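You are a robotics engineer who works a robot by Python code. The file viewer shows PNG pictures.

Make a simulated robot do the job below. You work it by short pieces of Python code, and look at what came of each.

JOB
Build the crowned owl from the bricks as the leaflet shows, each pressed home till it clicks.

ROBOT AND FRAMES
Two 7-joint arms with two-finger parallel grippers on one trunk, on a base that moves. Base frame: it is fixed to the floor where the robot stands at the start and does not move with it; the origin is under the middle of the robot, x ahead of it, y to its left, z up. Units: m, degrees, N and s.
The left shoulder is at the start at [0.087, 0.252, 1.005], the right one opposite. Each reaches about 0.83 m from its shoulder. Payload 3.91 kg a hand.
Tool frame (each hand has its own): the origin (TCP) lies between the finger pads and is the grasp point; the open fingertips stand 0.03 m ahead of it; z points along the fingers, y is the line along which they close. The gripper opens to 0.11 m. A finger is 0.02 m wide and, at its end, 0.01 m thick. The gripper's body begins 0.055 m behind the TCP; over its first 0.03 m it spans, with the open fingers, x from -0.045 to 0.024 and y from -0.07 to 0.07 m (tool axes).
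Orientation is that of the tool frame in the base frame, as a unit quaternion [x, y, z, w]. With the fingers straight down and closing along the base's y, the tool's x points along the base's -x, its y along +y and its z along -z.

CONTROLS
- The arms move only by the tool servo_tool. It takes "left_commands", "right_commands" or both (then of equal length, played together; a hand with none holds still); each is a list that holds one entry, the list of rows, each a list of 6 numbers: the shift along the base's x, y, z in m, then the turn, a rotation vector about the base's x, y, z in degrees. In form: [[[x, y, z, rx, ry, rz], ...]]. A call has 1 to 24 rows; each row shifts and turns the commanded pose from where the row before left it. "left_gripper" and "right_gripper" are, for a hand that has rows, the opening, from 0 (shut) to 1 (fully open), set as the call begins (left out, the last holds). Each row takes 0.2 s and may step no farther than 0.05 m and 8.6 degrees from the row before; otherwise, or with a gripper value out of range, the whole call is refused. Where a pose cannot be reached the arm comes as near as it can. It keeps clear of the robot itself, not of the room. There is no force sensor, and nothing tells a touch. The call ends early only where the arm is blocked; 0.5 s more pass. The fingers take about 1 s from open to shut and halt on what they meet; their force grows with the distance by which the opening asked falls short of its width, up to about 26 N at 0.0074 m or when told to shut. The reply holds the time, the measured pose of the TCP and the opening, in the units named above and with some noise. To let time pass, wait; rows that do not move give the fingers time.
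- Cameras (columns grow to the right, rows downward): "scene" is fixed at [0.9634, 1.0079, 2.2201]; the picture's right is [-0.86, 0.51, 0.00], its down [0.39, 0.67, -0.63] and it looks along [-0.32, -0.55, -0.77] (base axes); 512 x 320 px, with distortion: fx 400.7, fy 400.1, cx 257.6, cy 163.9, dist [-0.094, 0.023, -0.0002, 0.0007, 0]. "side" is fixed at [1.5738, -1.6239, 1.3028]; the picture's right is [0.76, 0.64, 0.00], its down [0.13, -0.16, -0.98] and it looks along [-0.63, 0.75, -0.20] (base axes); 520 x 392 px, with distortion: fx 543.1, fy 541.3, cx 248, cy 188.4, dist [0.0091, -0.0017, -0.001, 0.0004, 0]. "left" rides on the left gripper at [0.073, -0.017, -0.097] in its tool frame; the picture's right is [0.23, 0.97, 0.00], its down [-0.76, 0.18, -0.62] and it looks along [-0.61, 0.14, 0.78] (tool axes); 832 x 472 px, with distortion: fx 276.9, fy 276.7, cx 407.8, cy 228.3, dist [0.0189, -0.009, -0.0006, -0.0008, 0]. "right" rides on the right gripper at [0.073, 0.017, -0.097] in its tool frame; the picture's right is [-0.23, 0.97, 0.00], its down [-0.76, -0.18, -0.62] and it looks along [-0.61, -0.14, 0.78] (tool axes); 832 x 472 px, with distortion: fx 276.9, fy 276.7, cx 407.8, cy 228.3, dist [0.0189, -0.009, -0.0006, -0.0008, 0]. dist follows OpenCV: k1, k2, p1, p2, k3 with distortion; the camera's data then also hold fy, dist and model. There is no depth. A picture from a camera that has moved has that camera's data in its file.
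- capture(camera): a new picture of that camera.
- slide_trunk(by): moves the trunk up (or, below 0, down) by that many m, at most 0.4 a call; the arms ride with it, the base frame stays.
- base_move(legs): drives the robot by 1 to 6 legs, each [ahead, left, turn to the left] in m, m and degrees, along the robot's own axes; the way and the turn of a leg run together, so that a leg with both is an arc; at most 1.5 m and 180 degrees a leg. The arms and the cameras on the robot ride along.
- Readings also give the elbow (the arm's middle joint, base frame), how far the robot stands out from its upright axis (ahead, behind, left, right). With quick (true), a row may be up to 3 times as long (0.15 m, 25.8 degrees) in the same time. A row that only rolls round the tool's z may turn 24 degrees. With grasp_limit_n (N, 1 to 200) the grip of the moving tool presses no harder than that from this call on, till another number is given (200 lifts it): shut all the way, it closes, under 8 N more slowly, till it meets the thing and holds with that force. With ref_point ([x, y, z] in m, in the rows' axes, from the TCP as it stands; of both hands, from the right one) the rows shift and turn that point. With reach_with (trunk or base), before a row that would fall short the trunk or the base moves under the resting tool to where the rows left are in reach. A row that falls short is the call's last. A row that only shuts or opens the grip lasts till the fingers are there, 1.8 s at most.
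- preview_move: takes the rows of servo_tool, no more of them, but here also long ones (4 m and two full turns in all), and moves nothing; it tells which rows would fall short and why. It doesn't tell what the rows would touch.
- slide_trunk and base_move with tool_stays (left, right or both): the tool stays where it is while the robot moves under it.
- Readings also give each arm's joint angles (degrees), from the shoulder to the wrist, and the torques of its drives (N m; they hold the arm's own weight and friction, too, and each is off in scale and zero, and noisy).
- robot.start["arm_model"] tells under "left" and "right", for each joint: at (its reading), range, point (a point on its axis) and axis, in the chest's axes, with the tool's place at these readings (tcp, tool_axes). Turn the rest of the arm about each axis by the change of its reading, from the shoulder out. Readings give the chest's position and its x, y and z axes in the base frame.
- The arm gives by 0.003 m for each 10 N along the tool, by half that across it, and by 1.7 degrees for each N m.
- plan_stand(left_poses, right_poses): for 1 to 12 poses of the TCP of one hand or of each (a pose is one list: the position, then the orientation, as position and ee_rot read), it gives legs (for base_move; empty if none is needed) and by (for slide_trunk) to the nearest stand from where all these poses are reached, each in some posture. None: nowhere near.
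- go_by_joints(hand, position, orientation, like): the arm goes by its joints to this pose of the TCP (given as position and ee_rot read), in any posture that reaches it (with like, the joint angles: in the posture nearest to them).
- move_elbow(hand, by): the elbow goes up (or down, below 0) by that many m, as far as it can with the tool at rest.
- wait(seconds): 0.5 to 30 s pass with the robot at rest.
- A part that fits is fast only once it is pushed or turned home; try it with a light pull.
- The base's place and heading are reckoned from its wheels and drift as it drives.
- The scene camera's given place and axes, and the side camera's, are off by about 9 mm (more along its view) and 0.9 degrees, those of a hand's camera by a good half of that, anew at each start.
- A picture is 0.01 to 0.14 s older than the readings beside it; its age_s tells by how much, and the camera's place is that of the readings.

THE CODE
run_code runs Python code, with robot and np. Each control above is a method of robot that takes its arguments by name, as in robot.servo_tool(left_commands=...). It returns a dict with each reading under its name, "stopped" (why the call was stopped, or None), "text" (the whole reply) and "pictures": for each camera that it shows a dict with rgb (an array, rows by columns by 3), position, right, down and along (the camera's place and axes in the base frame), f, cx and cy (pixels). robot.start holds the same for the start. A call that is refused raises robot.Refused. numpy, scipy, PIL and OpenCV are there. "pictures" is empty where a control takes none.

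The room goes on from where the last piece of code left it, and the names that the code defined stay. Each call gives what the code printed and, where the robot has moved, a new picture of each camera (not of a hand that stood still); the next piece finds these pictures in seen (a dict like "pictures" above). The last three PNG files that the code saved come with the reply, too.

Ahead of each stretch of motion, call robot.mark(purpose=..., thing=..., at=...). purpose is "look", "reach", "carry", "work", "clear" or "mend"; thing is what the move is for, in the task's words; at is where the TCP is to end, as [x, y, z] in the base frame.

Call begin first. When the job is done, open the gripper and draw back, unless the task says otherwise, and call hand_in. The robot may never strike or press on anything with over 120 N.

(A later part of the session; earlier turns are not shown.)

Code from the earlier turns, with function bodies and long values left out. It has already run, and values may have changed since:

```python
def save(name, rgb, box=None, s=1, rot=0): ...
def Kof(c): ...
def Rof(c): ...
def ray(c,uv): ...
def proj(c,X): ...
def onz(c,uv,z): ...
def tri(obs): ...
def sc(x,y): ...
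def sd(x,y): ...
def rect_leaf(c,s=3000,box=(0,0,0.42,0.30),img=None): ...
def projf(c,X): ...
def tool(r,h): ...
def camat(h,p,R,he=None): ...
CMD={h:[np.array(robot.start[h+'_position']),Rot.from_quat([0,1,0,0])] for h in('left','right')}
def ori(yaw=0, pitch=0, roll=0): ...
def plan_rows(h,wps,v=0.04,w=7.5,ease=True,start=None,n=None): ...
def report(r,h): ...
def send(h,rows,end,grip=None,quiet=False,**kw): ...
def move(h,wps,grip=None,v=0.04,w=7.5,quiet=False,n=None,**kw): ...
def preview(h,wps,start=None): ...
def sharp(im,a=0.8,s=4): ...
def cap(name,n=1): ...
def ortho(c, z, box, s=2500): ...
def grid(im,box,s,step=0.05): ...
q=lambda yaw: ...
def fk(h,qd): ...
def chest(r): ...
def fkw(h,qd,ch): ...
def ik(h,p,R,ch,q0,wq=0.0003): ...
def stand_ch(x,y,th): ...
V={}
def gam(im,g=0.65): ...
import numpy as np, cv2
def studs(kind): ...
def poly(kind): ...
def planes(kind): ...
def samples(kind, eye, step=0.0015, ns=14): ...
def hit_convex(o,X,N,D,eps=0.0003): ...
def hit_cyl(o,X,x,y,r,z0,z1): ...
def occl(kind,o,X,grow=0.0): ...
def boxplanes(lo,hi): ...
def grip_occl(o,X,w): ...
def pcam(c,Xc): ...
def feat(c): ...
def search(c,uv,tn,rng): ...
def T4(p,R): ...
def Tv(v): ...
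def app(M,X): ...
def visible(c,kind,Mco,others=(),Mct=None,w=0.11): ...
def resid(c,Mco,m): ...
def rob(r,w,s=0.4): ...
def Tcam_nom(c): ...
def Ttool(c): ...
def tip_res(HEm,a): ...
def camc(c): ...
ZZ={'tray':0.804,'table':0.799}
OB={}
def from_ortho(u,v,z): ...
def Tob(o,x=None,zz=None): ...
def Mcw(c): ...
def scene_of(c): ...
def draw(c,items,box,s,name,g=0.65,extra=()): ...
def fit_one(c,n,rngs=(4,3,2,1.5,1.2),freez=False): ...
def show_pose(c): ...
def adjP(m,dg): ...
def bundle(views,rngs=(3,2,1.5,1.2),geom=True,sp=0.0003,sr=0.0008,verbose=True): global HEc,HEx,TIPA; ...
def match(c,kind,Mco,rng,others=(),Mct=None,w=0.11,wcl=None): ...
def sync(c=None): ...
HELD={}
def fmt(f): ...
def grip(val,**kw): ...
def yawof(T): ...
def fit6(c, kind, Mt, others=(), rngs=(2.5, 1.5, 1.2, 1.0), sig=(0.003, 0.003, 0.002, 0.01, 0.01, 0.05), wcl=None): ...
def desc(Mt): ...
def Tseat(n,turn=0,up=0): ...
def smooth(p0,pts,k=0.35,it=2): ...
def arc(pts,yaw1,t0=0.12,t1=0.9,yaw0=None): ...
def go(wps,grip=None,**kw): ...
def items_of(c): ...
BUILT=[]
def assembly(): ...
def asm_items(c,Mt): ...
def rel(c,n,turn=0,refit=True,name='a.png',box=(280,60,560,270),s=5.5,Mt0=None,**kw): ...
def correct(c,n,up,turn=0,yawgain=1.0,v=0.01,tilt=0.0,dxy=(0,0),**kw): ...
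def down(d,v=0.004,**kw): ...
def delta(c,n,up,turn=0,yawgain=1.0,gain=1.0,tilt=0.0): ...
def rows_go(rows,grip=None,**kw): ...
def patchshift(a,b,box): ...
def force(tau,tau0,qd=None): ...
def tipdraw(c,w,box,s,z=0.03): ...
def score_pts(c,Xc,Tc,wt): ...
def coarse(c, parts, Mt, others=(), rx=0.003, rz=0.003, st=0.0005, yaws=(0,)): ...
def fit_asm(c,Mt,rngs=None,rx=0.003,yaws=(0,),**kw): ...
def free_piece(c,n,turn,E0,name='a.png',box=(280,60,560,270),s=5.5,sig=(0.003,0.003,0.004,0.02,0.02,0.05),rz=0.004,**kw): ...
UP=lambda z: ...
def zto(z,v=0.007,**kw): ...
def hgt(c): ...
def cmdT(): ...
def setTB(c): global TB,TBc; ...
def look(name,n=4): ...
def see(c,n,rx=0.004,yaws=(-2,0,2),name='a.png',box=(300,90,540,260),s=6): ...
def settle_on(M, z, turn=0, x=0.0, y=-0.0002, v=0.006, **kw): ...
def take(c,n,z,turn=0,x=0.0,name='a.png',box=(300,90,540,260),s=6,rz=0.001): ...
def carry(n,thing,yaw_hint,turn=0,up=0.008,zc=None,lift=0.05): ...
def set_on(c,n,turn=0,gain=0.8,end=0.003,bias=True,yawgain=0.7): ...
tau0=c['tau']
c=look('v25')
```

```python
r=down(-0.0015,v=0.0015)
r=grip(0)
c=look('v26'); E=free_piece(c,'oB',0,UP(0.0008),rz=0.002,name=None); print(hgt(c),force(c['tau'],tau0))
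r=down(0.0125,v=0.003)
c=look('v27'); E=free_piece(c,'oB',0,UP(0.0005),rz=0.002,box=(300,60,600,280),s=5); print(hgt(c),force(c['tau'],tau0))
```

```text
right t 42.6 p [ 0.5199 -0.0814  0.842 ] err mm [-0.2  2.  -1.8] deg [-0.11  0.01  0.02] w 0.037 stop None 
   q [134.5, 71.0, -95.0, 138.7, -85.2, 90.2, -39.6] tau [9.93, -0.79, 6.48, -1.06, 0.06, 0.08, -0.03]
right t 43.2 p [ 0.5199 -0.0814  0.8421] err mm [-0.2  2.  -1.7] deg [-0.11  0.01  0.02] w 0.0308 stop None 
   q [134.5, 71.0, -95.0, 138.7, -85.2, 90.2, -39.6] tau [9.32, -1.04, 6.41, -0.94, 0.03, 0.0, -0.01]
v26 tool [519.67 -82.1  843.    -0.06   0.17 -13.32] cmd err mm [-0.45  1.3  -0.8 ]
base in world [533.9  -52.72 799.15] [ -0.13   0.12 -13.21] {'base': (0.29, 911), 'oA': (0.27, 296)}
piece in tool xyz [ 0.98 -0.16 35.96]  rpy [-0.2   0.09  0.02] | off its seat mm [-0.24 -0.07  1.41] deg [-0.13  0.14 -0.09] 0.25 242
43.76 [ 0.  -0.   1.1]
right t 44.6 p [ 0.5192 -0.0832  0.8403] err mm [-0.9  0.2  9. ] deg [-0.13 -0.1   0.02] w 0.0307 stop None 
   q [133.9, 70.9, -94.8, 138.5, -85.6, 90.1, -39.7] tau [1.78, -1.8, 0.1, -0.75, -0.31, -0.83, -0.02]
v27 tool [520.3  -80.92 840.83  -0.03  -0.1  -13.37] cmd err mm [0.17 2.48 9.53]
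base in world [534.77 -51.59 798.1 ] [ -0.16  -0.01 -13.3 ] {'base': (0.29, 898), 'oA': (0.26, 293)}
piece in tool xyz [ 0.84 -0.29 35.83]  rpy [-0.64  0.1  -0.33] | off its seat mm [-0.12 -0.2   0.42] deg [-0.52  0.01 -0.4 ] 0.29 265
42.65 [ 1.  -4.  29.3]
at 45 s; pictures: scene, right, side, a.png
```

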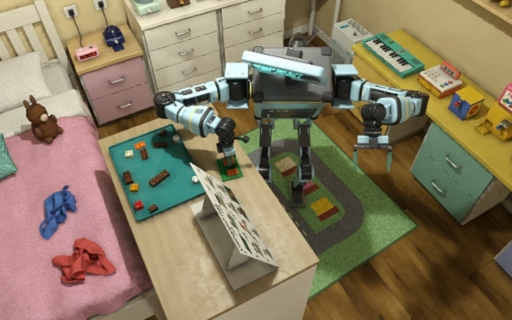

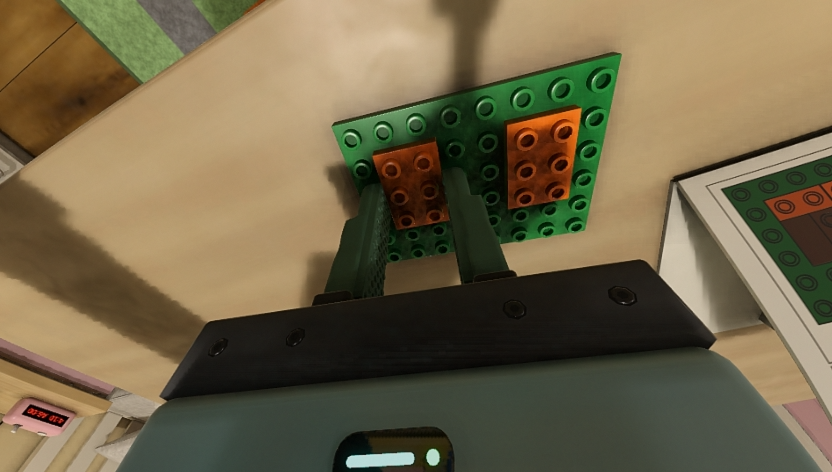

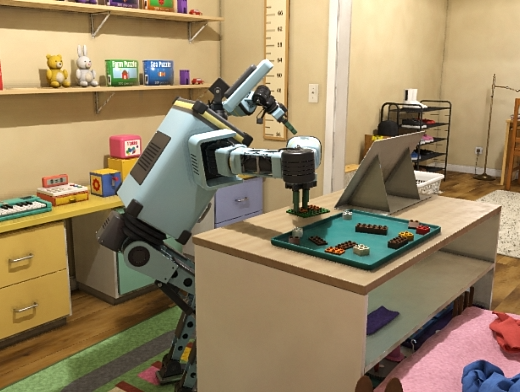

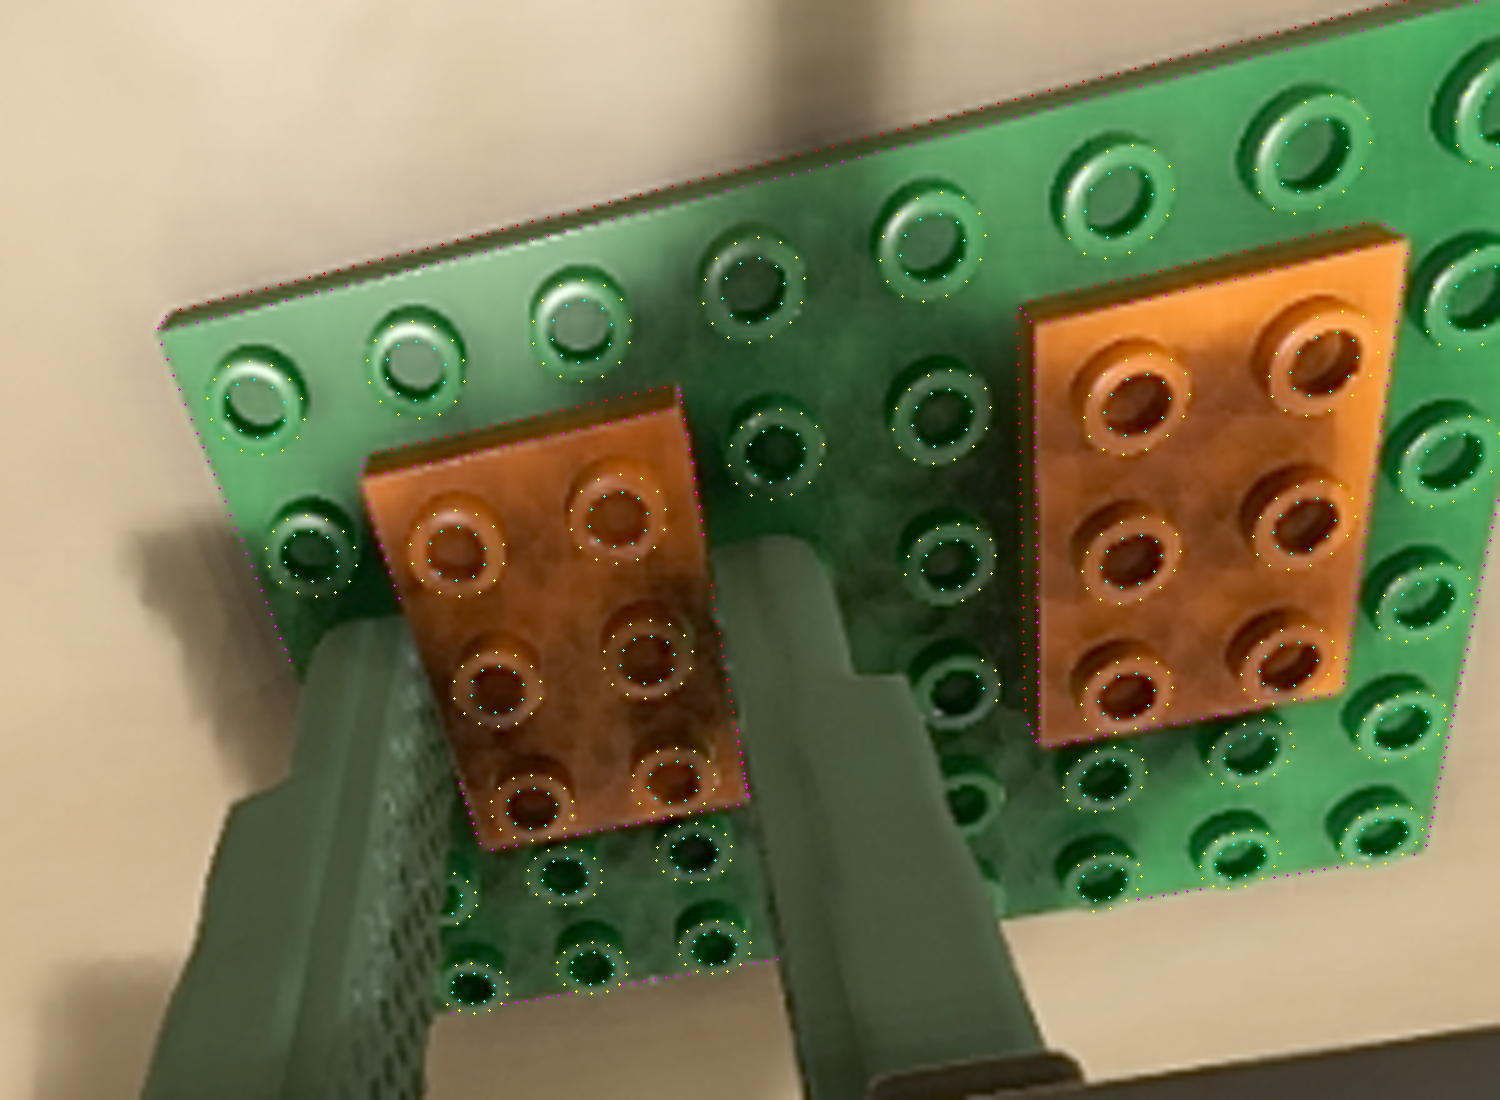

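```python
r=zto(0.7995+0.04265+0.0028)
c=look('v28'); E=free_piece(c,'oB',0,UP(0.0005),rz=0.003,name=None); print(hgt(c),force(c['tau'],tau0))
print('base patch',patchshift(V['v27'],c,(480,70,600,200)),'leaflet patch',patchshift(V['v27'],c,(690,170,820,280)))
if E[2,3]<0.001:
    r=zto(0.7995+0.04265,v=0.003)
    robot.mark(purpose='clear',thing='second orange 2x3 plate (right foot)',at=(CMD['right'][0]+[0,0,0.05]).tolist())
    r=grip(0.044/0.11)
    c=look('v29'); E=free_piece(c,'oB',0,UP(0.0005),rz=0.002,name=None); print(hgt(c)); setTB(c); BUILT.append(('oB',0))
```

```text
right t 45.3 p [ 0.5189 -0.0816  0.8425] err mm [-1.2  1.8 -2.4] deg [-0.11  0.01  0.02] w 0.0307 stop None 
   q [134.0, 71.0, -94.3, 138.7, -85.1, 90.5, -39.6] tau [9.47, -0.78, 6.22, -1.21, 0.04, 0.08, -0.04]
v28 tool [519.73 -82.95 843.73  -0.22   0.11 -13.28] cmd err mm [-0.39  0.45 -1.22]
base in world [533.98 -53.7  800.86] [ -0.27   0.12 -13.19] {'base': (0.3, 903), 'oA': (0.26, 292)}
piece in tool xyz [ 0.84 -0.28 35.83]  rpy [-0.58  0.05 -0.31] | off its seat mm [-0.13 -0.18  0.47] deg [-0.53  0.04 -0.4 ] 0.29 261
42.7 [-0.5  0.2  1.1]
base patch [-0.    0.51] leaflet patch [-2.8  -1.89]
right t 45.8 p [ 0.5184 -0.0813  0.841 ] err mm [-1.7  2.1 -1.1] deg [-0.13 -0.1   0.02] w 0.0307 stop None 
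   q [133.7, 70.8, -94.4, 138.7, -85.5, 90.3, -39.3] tau [9.23, -0.83, 6.34, -0.76, 0.04, -0.1, -0.05]
right t 46.4 p [ 0.5183 -0.0813  0.8411] err mm [-1.8  2.1 -1. ] deg [-0.13 -0.1   0.02] w 0.0438 stop None 
   q [133.7, 70.8, -94.4, 138.7, -85.4, 90.3, -39.3] tau [9.04, -0.95, 6.23, -0.99, 0.03, 0.03, -0.04]
v29 tool [518.8  -82.1  841.79  -0.08   0.03 -13.32] cmd err mm [-1.32  1.3  -0.36]
base in world [533.15 -52.84 799.  ] [ -0.15   0.04 -13.24] {'base': (0.3, 938), 'oA': (0.26, 266)}
piece in tool xyz [ 1.   -0.21 35.55]  rpy [-0.14  0.2   0.01] | off its seat mm [-0.3  -0.04  0.75] deg [-0.07  0.19 -0.06] 0.24 298
42.69
TB [ 0.5332 -0.0528  0.7988] -13.24 in cmd frame [ 0.5345 -0.0541  0.7994] -13.27
at 46 s; pictures: scene, right, side
```

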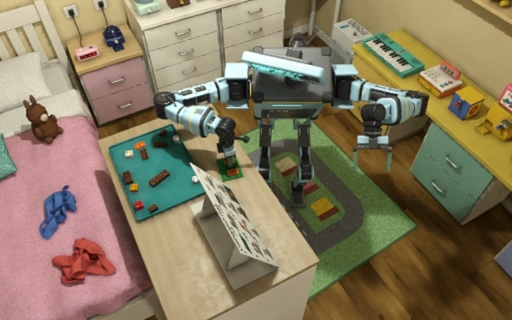

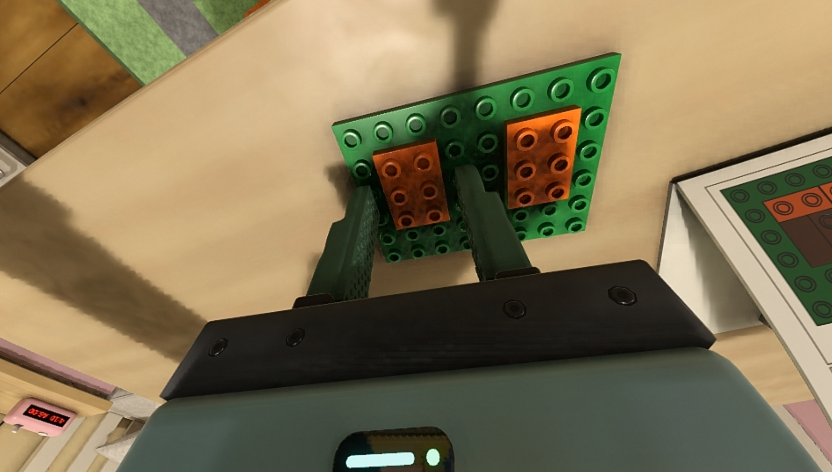

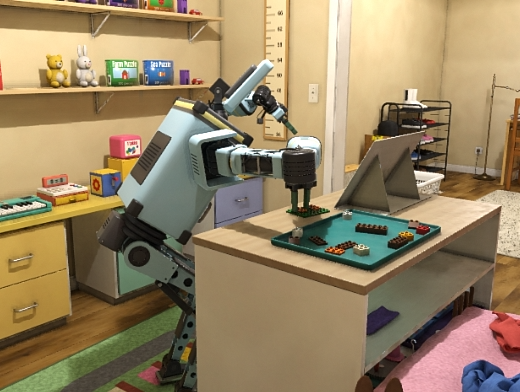

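```python
def fetch(n,thing,yaw,zpre,zgrip,w,zc=0.90,x=0.0,via=()):
    a=OB[n]['x']; g=np.array([a[0],a[1],zpre])-ori(yaw).apply([x,0,0]); p0=CMD['right'][0]
    robot.mark(purpose='reach',thing=thing,at=[float(g[0]),float(g[1]),zgrip])
    return go(arc([[p0[0],p0[1],zc]]+list(via)+[[g[0],g[1],max(0.895,zpre+0.03) if zc<0.93 else 0.92],g],yaw),grip=w/0.11)
OB['long']['x'][:2]+=[-0.0015,0.0005]
r=fetch('long','brown 2x6 brick (body)',np.degrees(OB['long']['x'][2])+90,0.853,0.842,0.052)
c=look('v30'); M=see(c,'long',box=(300,50,540,290),s=5)
```

```text
right t 49.1 p [ 0.8306 -0.1499  0.8519] err mm [ 0.1  1.8 -1.1] deg [0.   0.   0.03] w 0.0517 stop None 
   q [133.2, 82.8, -93.1, 87.0, -89.2, 94.7, -133.0] tau [9.81, -2.38, 8.12, -0.59, 0.07, 0.14, 0.03]
v30 tool [ 828.93 -151.34  851.79   -0.09    0.03   16.78] cmd err mm [-1.59  0.31 -1.21]
long in tool xyz [-0.27 -0.59 47.33]  rpy [  0.03   0.11 -90.09] 0.34 555 | world [ 829.4 -151.9  804.5] -73.32
at 49 s; pictures: scene, right, side, a.png
```

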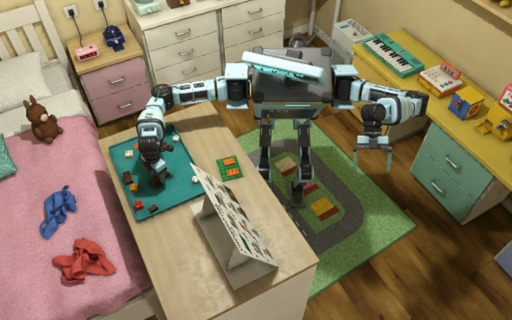

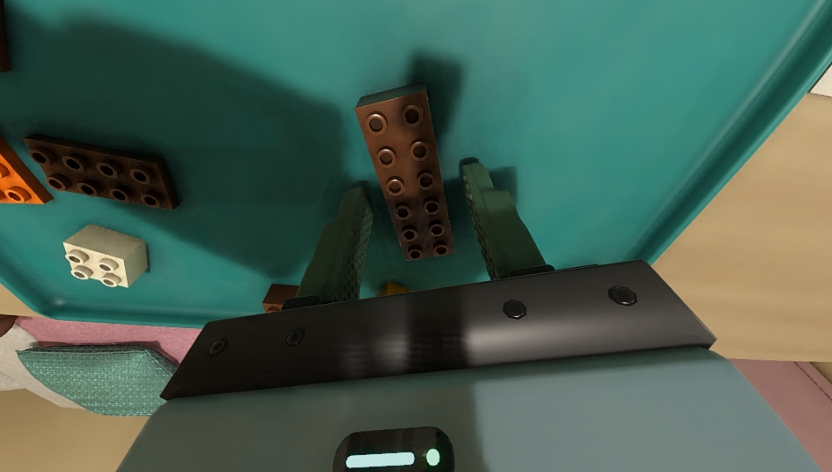

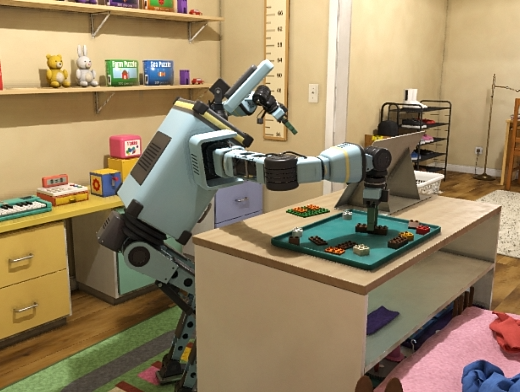

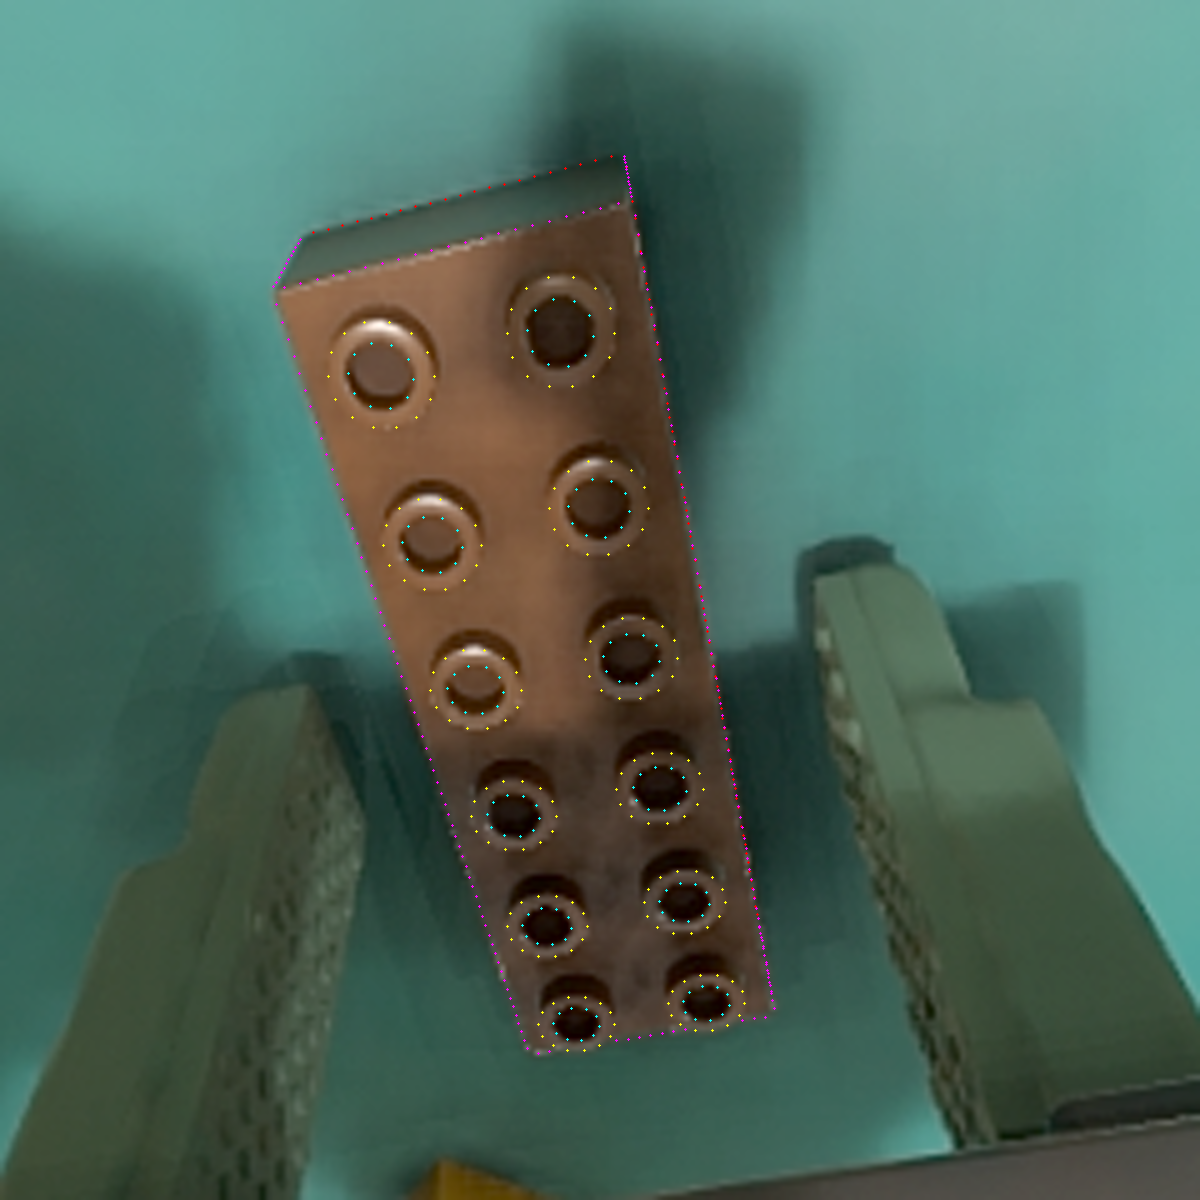

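```python
YPAD=-0.1
r=settle_on(M,0.0375,turn=-90)
r=grip(0)
c=look('v31'); take(c,'long',0.0375,turn=-90,name=None)
if 0.029<c['w']<0.033:
    r=carry('long','brown 2x6 brick (body)',77,up=0.009)
    c=look('v32'); Mt=rel(c,'long',box=(290,40,560,290),s=5); print(hgt(c))
```

```text
step [ 0.37 -0.29 -9.83] 0.01
right t 49.8 p [ 0.8306 -0.1492  0.8427] err mm [-0.3  2.7 -0.5] deg [0.   0.   0.02] w 0.0517 stop None 
   q [132.0, 82.8, -93.5, 87.0, -89.3, 93.2, -133.0] tau [9.47, -1.15, 7.77, -0.16, 0.03, -0.04, 0.05]
right t 50.5 p [ 0.8305 -0.1492  0.8426] err mm [-0.4  2.7 -0.6] deg [0.   0.   0.02] w 0.0305 stop None 
   q [132.0, 82.8, -93.5, 87.0, -89.3, 93.2, -133.0] tau [9.76, -1.64, 8.09, -0.47, 0.04, 0.06, 0.02]
v31 tool [ 830.03 -149.42  842.69   -0.02    0.01   16.69] cmd err mm [-0.86  2.53 -0.48]
held long in tool xyz [ 0.22 -0.32 37.69]  rpy [  0.13  -0.14 -90.28] 0.36 506
to [ 0.5344 -0.0538  0.8589] 77.01 over 0.894
right t 53.4 p [ 0.5345 -0.0527  0.8578] err mm [ 0.1  1.1 -1.1] deg [ 0.18  0.14 -0.17] w 0.0305 stop None 
   q [134.8, 67.1, -92.1, 132.0, -83.0, 92.2, -132.4] tau [10.33, -1.45, 6.7, -1.44, 0.08, 0.15, 0.0]
v32 tool [535.76 -52.86 858.34  -0.06  -0.18  76.84] cmd err mm [ 1.39  0.89 -0.56]
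base in world [534.51 -51.5  798.71] [ -0.15  -0.03 -13.28] {'base': (0.37, 628), 'oB': (0.3, 142)}
held in tool xyz [ 0.2  -0.16 37.81]  rpy [ -0.01   0.1  -89.99] 0.32 460
piece off its seat mm [ 1.75 -1.18  9.02] deg [0.32 0.07 0.13]
59.63
at 53 s; pictures: scene, right, side, a.png
```

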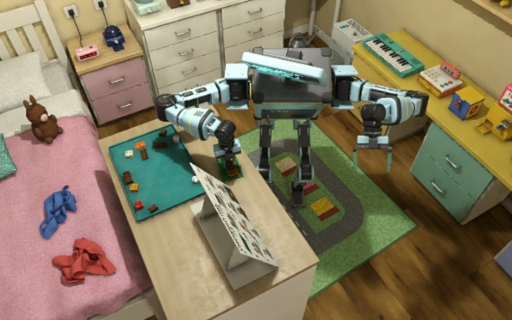

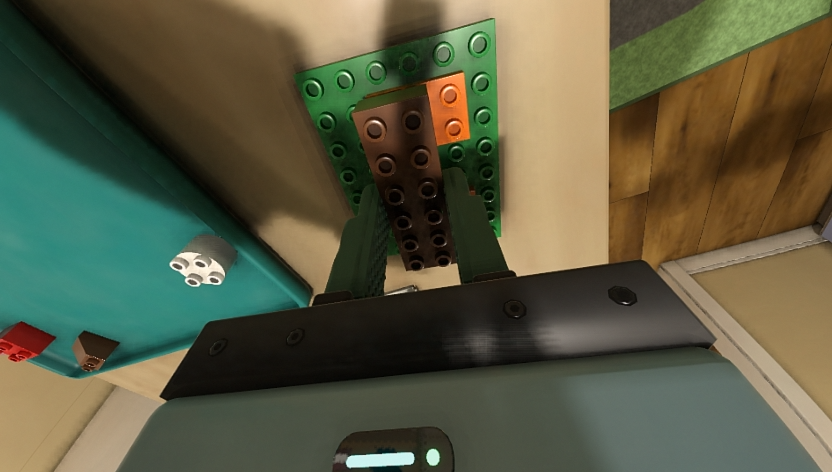

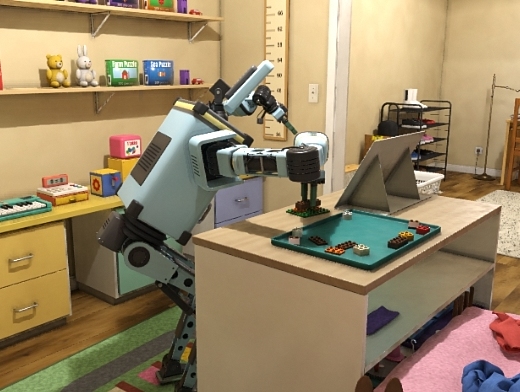

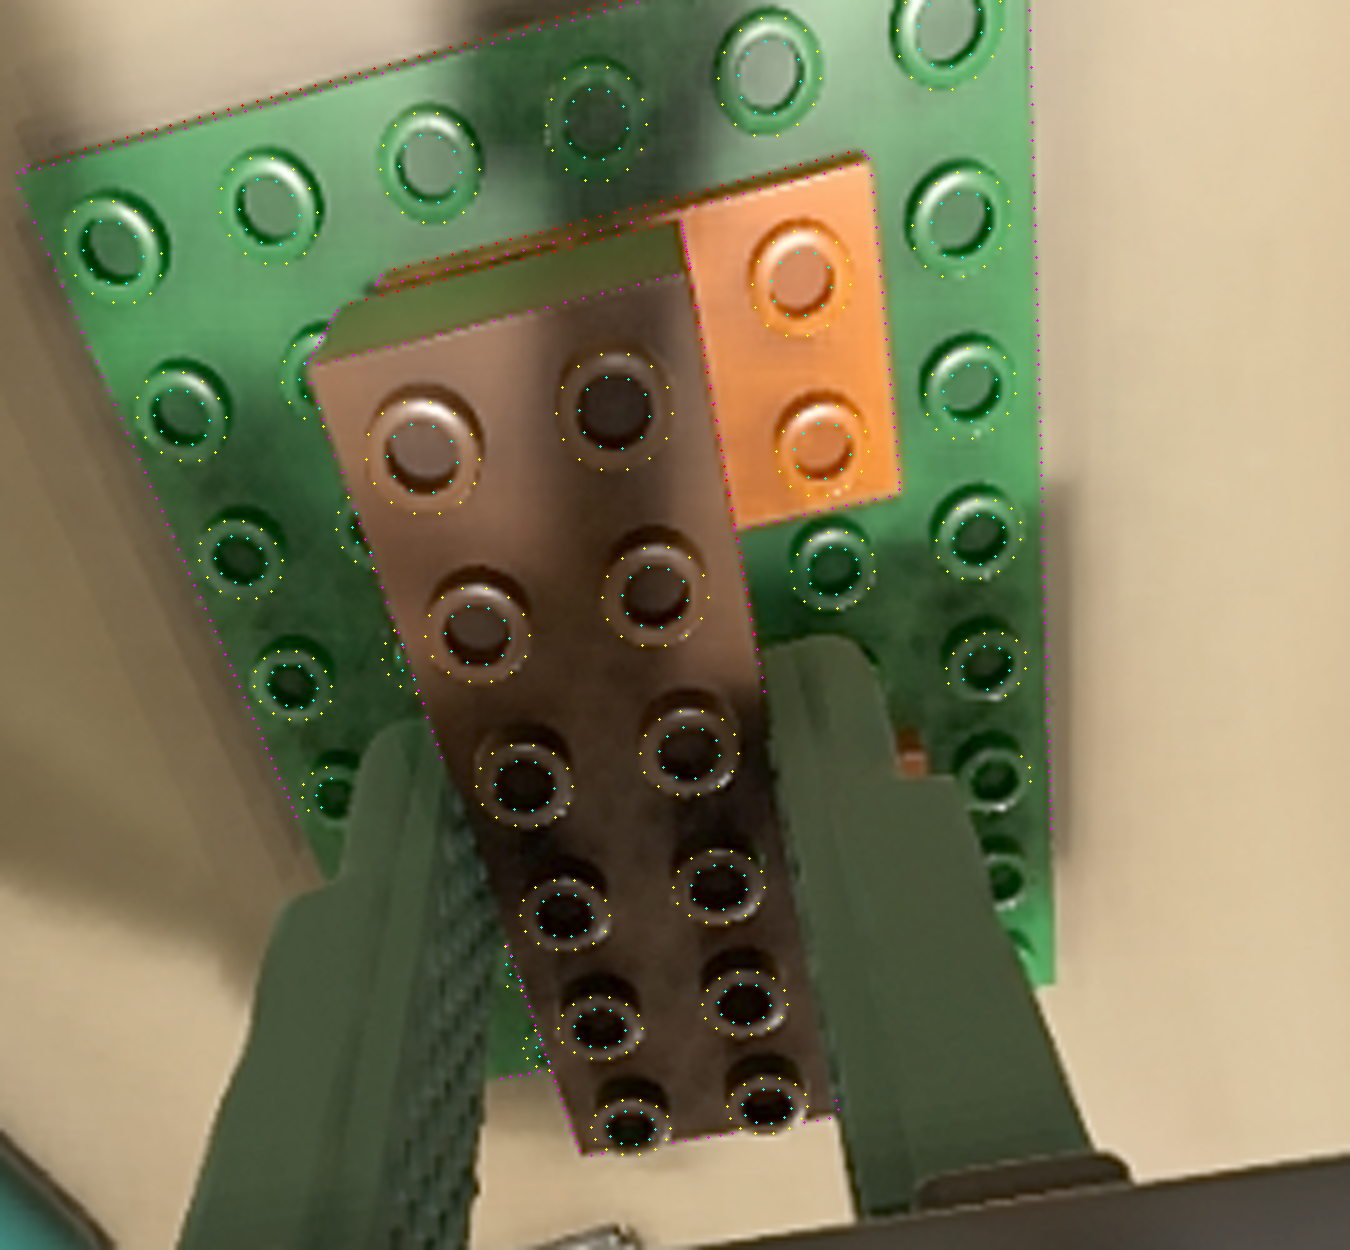

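```python
tau0=c['tau']
r=set_on(c,'long',gain=0.85,end=0.0035)
c=look('v33'); Mt=rel(c,'long',box=(290,40,560,290),s=5,name=None); print(hgt(c),force(c['tau'],tau0))
```

```text
shift [-1.34  1.12 -3.53] [-0.    0.   -0.09]
right t 54.3 p [ 0.5322 -0.05    0.8518] err mm [-0.8  2.6 -1.6] deg [ 0.18  0.14 -0.08] w 0.0305 stop None 
   q [134.2, 66.7, -92.4, 132.0, -83.7, 91.7, -132.0] tau [10.2, -1.31, 6.67, -0.8, 0.05, 0.1, 0.03]
v33 tool [533.53 -52.42 853.12   0.01  -0.02  76.8 ] cmd err mm [ 0.5   0.22 -0.25]
base in world [533.68 -52.72 798.46] [ -0.15   0.01 -13.31] {'base': (0.38, 645), 'oB': (0.31, 146)}
held in tool xyz [ 0.21 -0.18 37.78]  rpy [ -0.01   0.14 -90.05] 0.33 481
piece off its seat mm [-0.04  0.03  4.08] deg [0.15 0.15 0.06]
54.66 [0.6 0.1 0.5]
at 54 s; pictures: scene, right, side
```

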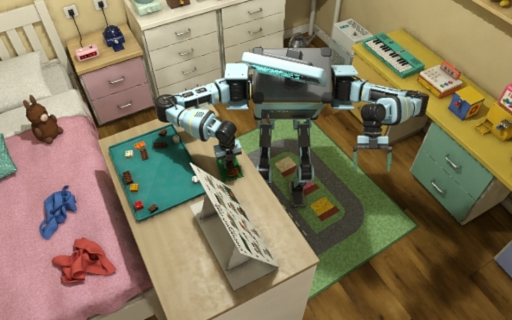

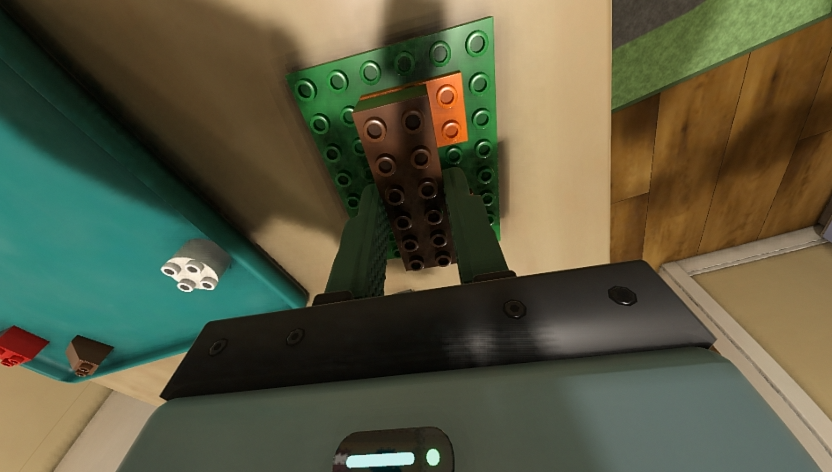

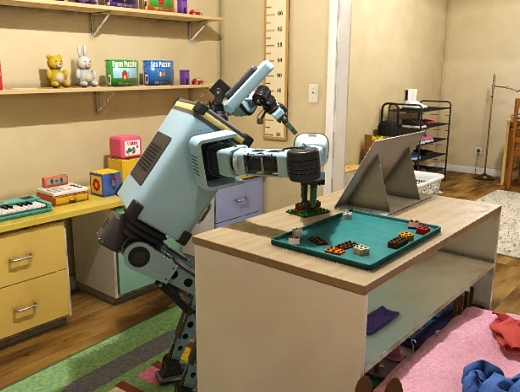

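```python
robot.mark(purpose='work',thing='brown 2x6 brick (body): press home and light pull',at=(CMD['right'][0]-[0,0,0.0035]).tolist())
z_set=CMD['right'][0][2]
r=down(0.019,v=0.0035)
c=look('v34'); Mt=rel(c,'long',box=(290,40,560,290),s=5); print(hgt(c),force(c['tau'],tau0))
```

```text
right t 55.9 p [ 0.5327 -0.0503  0.8477] err mm [-0.3  2.3 13.3] deg [ 0.45 -0.38 -0.15] w 0.0305 stop None 
   q [133.1, 66.8, -92.3, 132.1, -85.0, 91.2, -132.0] tau [-0.08, -1.43, -1.95, -0.43, -0.35, -1.18, -0.02]
v34 tool [533.93 -50.82 848.69  -0.27  -0.55  76.86] cmd err mm [ 0.9   1.82 14.31]
base in world [534.28 -51.02 798.5 ] [ -0.11  -0.02 -13.25] {'base': (0.36, 640), 'oB': (0.38, 147)}
held in tool xyz [ 0.27 -0.23 37.27]  rpy [ -0.52   0.18 -90.02] 0.32 489
piece off its seat mm [0.03 0.19 0.12] deg [ 0.15 -0.07  0.09]
50.19 [ 2.  -5.9 35.6]
at 56 s; pictures: scene, right, side, a.png
```

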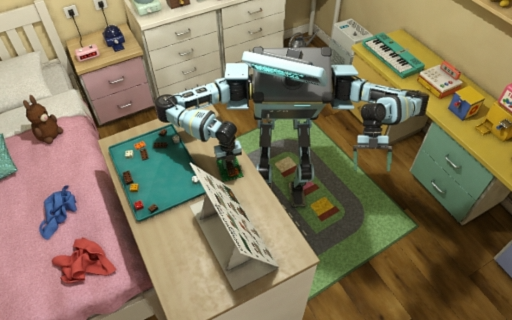

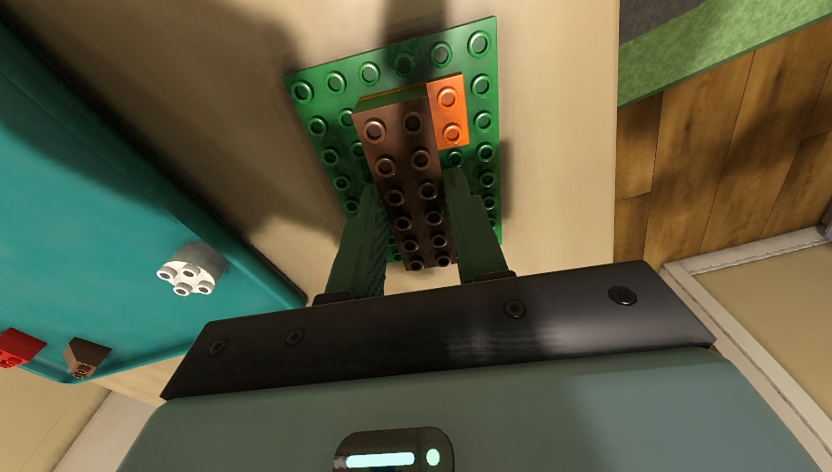

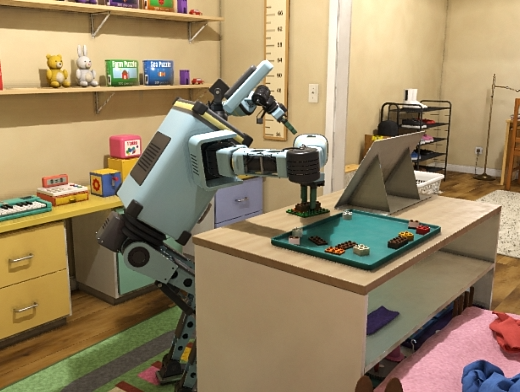

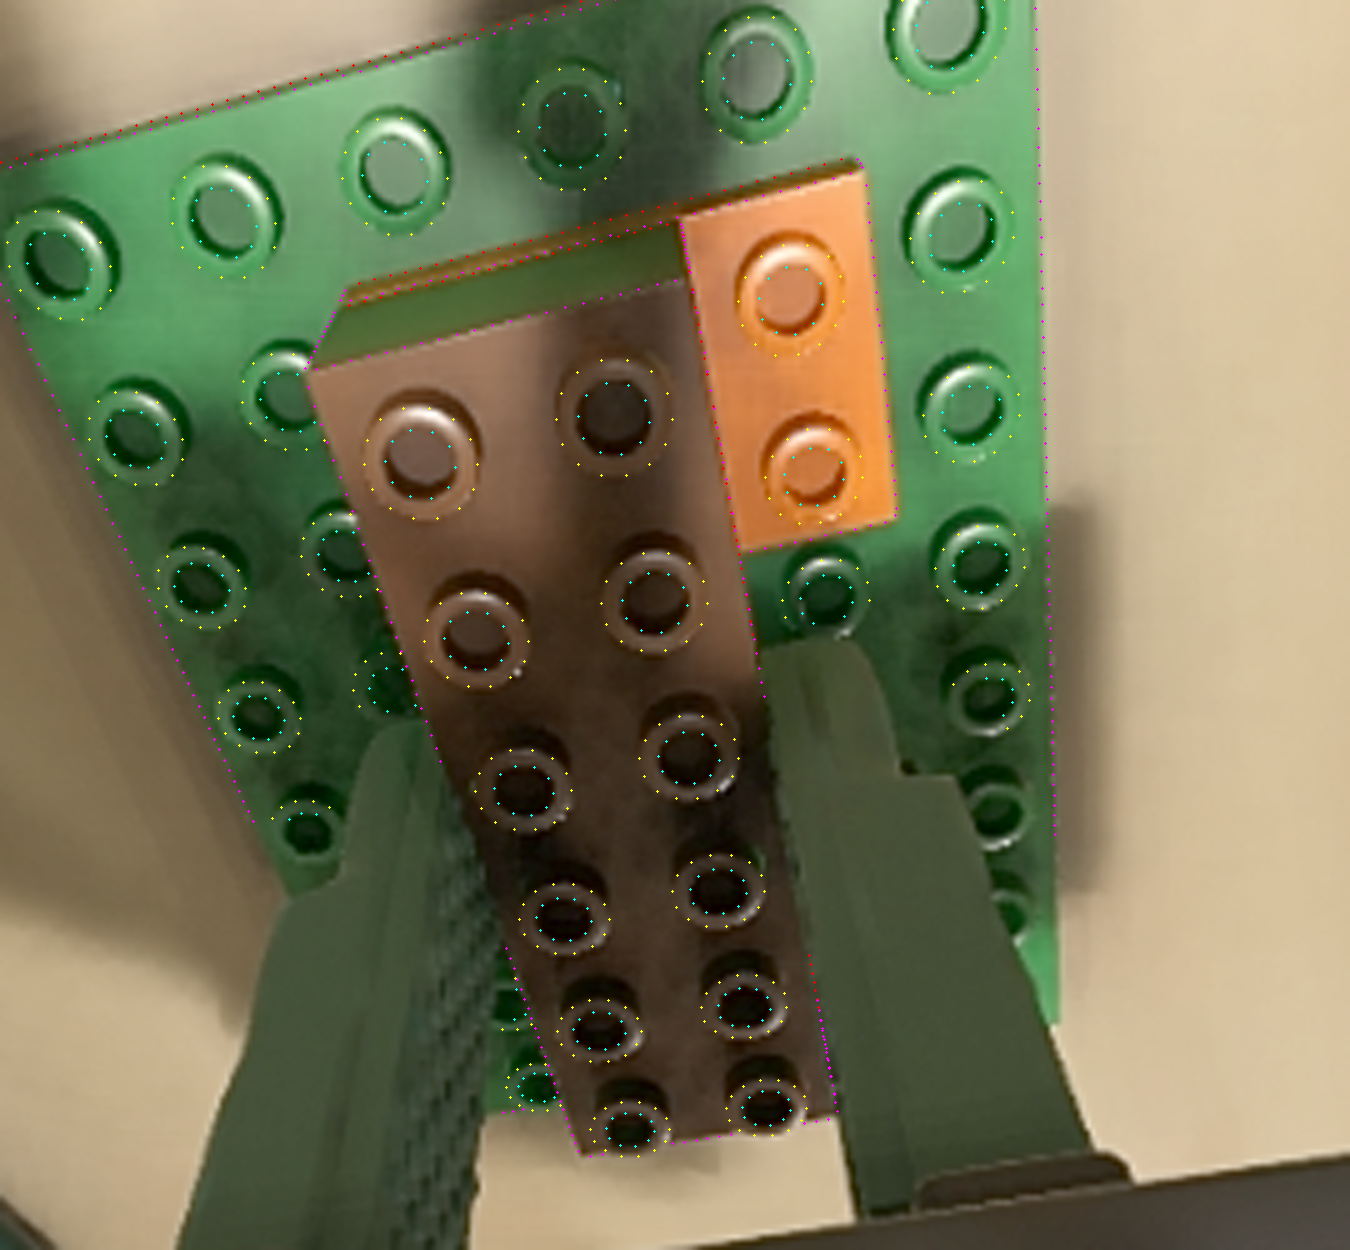

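```python
def pull_release(n,thing,vprev,tag,turn=0,wopen=0.046,z0=0.7993,box=(290,40,560,290),s=5,pull=0.0028):
    h=hgt(vprev)*1e-3
    r=zto(z0+h+pull)
    c=look(tag+'p'); Mt=rel(c,n,turn,name=None); print('pull: tool over base',hgt(c),'was',hgt(vprev),force(c['tau'],tau0))
    if abs(hgt(c)-hgt(vprev))>0.7: print('NOT FAST?'); return c
    r=zto(z0+h,v=0.003)
    robot.mark(purpose='clear',thing=thing,at=(CMD['right'][0]+[0,0,0.05]).tolist())
    r=grip(wopen/0.11); HELD.pop(n)
    c=look(tag+'r'); E=free_piece(c,n,turn,UP(0.0004),rz=0.002,box=box,s=s); print(hgt(c)); setTB(c); BUILT.append((n,turn)); return c
c=pull_release('long','brown 2x6 brick (body)',c,'v35')
```

```text
right t 57.0 p [ 0.5326 -0.0516  0.8507] err mm [-0.4  1.  -1.6] deg [ 0.25  0.05 -0.15] w 0.0305 stop None 
   q [133.2, 66.8, -91.7, 132.0, -84.1, 91.9, -132.0] tau [11.05, -1.28, 6.89, -1.43, 0.07, 0.13, -0.02]
v35p tool [533.82 -51.96 851.76   0.02  -0.05  76.8 ] cmd err mm [ 0.79  0.68 -0.53]
base in world [533.87 -52.47 801.72] [ -0.26   0.04 -13.35] {'base': (0.41, 634), 'oB': (0.4, 147)}
held in tool xyz [ 0.33 -0.24 37.17]  rpy [ -0.58   0.16 -90.06] 0.34 489
piece off its seat mm [0.06 0.13 0.07] deg [-0.27  0.15  0.1 ]
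pull: tool over base 50.04 was 50.19 [ 0.  -0.  -1.4]
right t 57.6 p [ 0.5333 -0.0496  0.8475] err mm [ 0.3  3.  -2. ] deg [ 0.3  -0.2  -0.15] w 0.0305 stop None 
   q [132.9, 66.8, -91.8, 132.1, -84.6, 91.6, -131.9] tau [10.48, -0.25, 6.77, -0.84, -0.04, 0.01, 0.05]
right t 58.1 p [ 0.5332 -0.0496  0.8476] err mm [ 0.2  3.  -1.9] deg [ 0.3  -0.2  -0.15] w 0.0456 stop None 
   q [132.9, 66.8, -91.8, 132.1, -84.6, 91.6, -131.9] tau [11.09, -0.71, 6.74, -1.19, 0.08, 0.09, -0.01]
v35r tool [532.9  -49.58 849.08  -0.02  -0.21  76.85] cmd err mm [-0.13  3.05 -0.41]
base in world [533.   -49.94 798.54] [ -0.07   0.01 -13.22] {'base': (0.38, 659), 'oA': (0.33, 42), 'oB': (0.34, 105)}
piece in tool xyz [ 0.33 -0.18 37.53]  rpy [ -0.31   0.11 -90.09] | off its seat mm [0.02 0.11 0.21] deg [-0.03  0.07 -0.02] 0.37 552
50.54
TB [ 0.533  -0.0499  0.7988] -13.22 in cmd frame [ 0.5331 -0.0532  0.799 ] -13.16
at 58 s; pictures: scene, right, side, a.png
```

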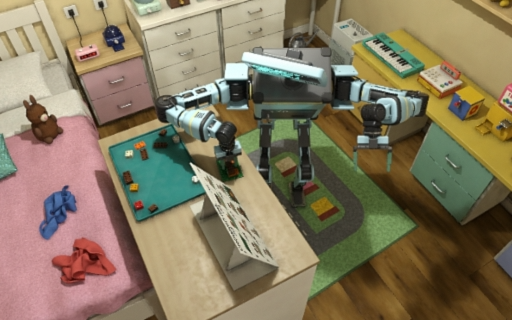

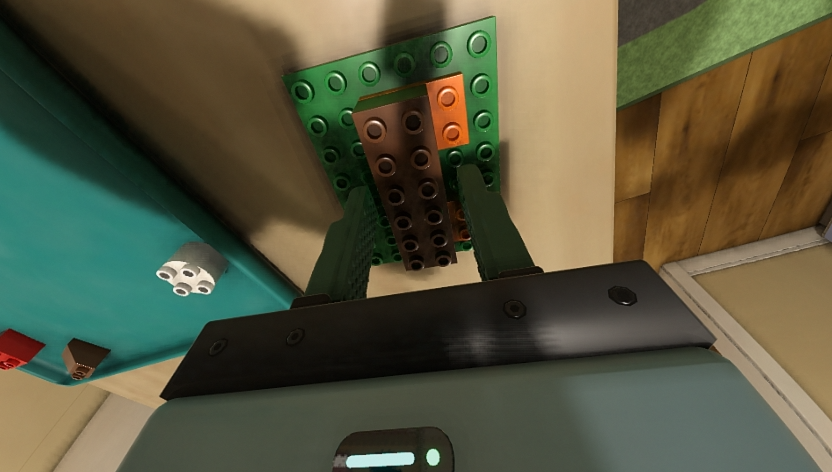

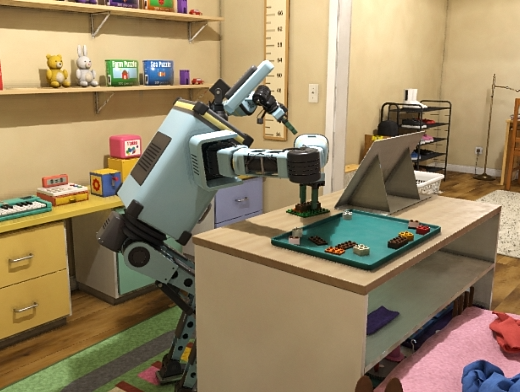

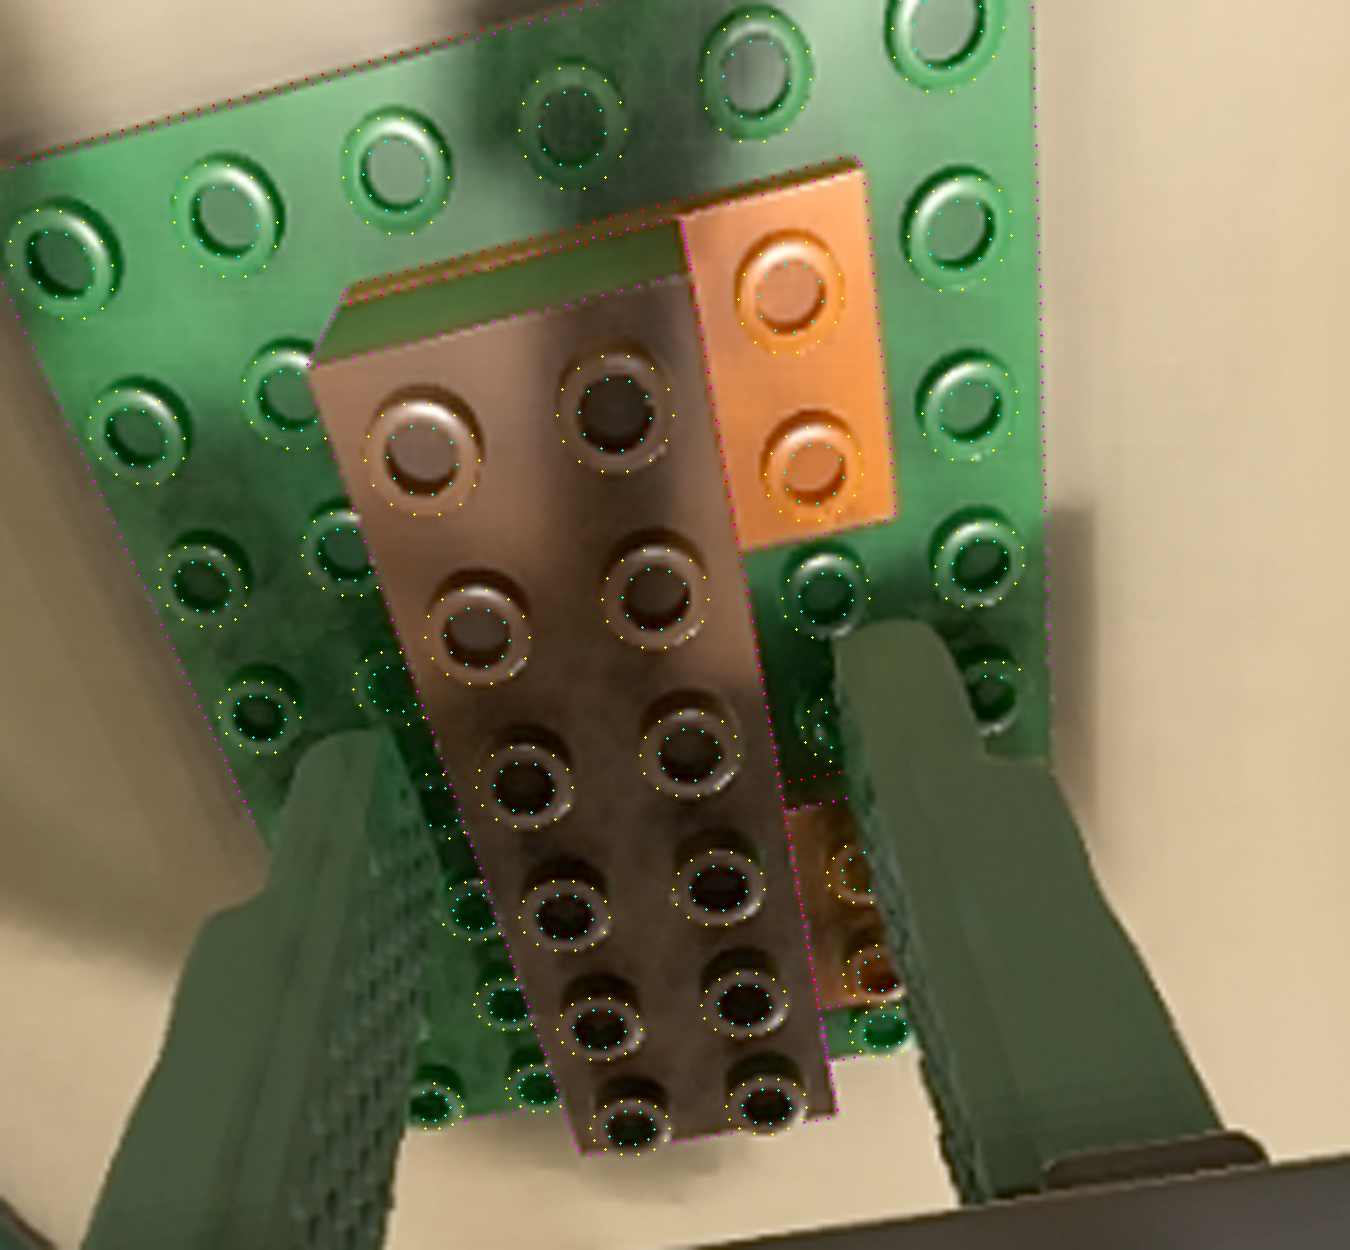

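```python
c=V['v35r']; X=onz(camc(c),[(84,364)],ZZ['tray']+0.021)[0]; print(X)
OB['sL']=dict(k='slope',x=np.array([X[0]-0.001,X[1]-0.008,np.radians(12)]),on='tray',dz=0); c['obs']=['sL','w1']
M=see(c,'sL',rx=0.006,yaws=(-15,-10,-5,0,5,10),box=(40,315,140,390),s=12)
c=V['v20']; X=onz(camc(c),[(87,55)],ZZ['tray']+0.0228)[0]; print(X)
a=np.radians(30); X[:2]-=np.array([[np.cos(a),-np.sin(a)],[np.sin(a),np.cos(a)]])@[0.008,0.008]
OB['sR']=dict(k='slope',x=np.array([X[0],X[1],a]),on='tray',dz=0); c['obs']=['sR','w2']
M=see(c,'sR',rx=0.004,yaws=(-6,-3,0,3,6),box=(0,0,360,110),s=4.5,name='b.png')
OB['cream']['x'][:2]+=[-0.003,0.001]
r=fetch('cream','cream 2x2 brick (belly)',np.degrees(OB['cream']['x'][2]),0.853,0.844,0.05)
c=look('v36'); M=see(c,'cream',name='c.png')
```

```text
[ 0.8843 -0.0207  0.826 ]
sL in tool xyz [-103.28 -338.38   43.41]  rpy [ -0.19   0.11 -65.45] 0.32 71 | world [886.  -25.8 806.2] 11.4
[ 0.714  -0.3936  0.8278]
sR in tool xyz [  97.37 -113.81   45.4 ]  rpy [ 0.09  0.06 -1.76] 0.38 141 | world [ 712.6 -407.   804. ] 32.8
right t 62.2 p [ 0.8968 -0.3504  0.8517] err mm [-1.5  3.8 -1.3] deg [-0.34  0.07  0.08] w 0.0497 stop None 
   q [131.4, 98.8, -87.6, 73.2, -93.4, 97.7, -122.4] tau [4.49, -1.43, 7.67, 0.19, -0.06, 0.01, 0.05]
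v36 tool [ 895.61 -351.32  853.44   -0.33   -0.11  -23.86] cmd err mm [-2.71  2.91  0.44]
cream in tool xyz [-3.43 -1.81 47.54]  rpy [0.3  0.09 0.  ] 0.24 251 | world [ 898.  -354.7  805.9] -23.86
at 62 s; pictures: scene, right, side, a.png, b.png, c.png
```

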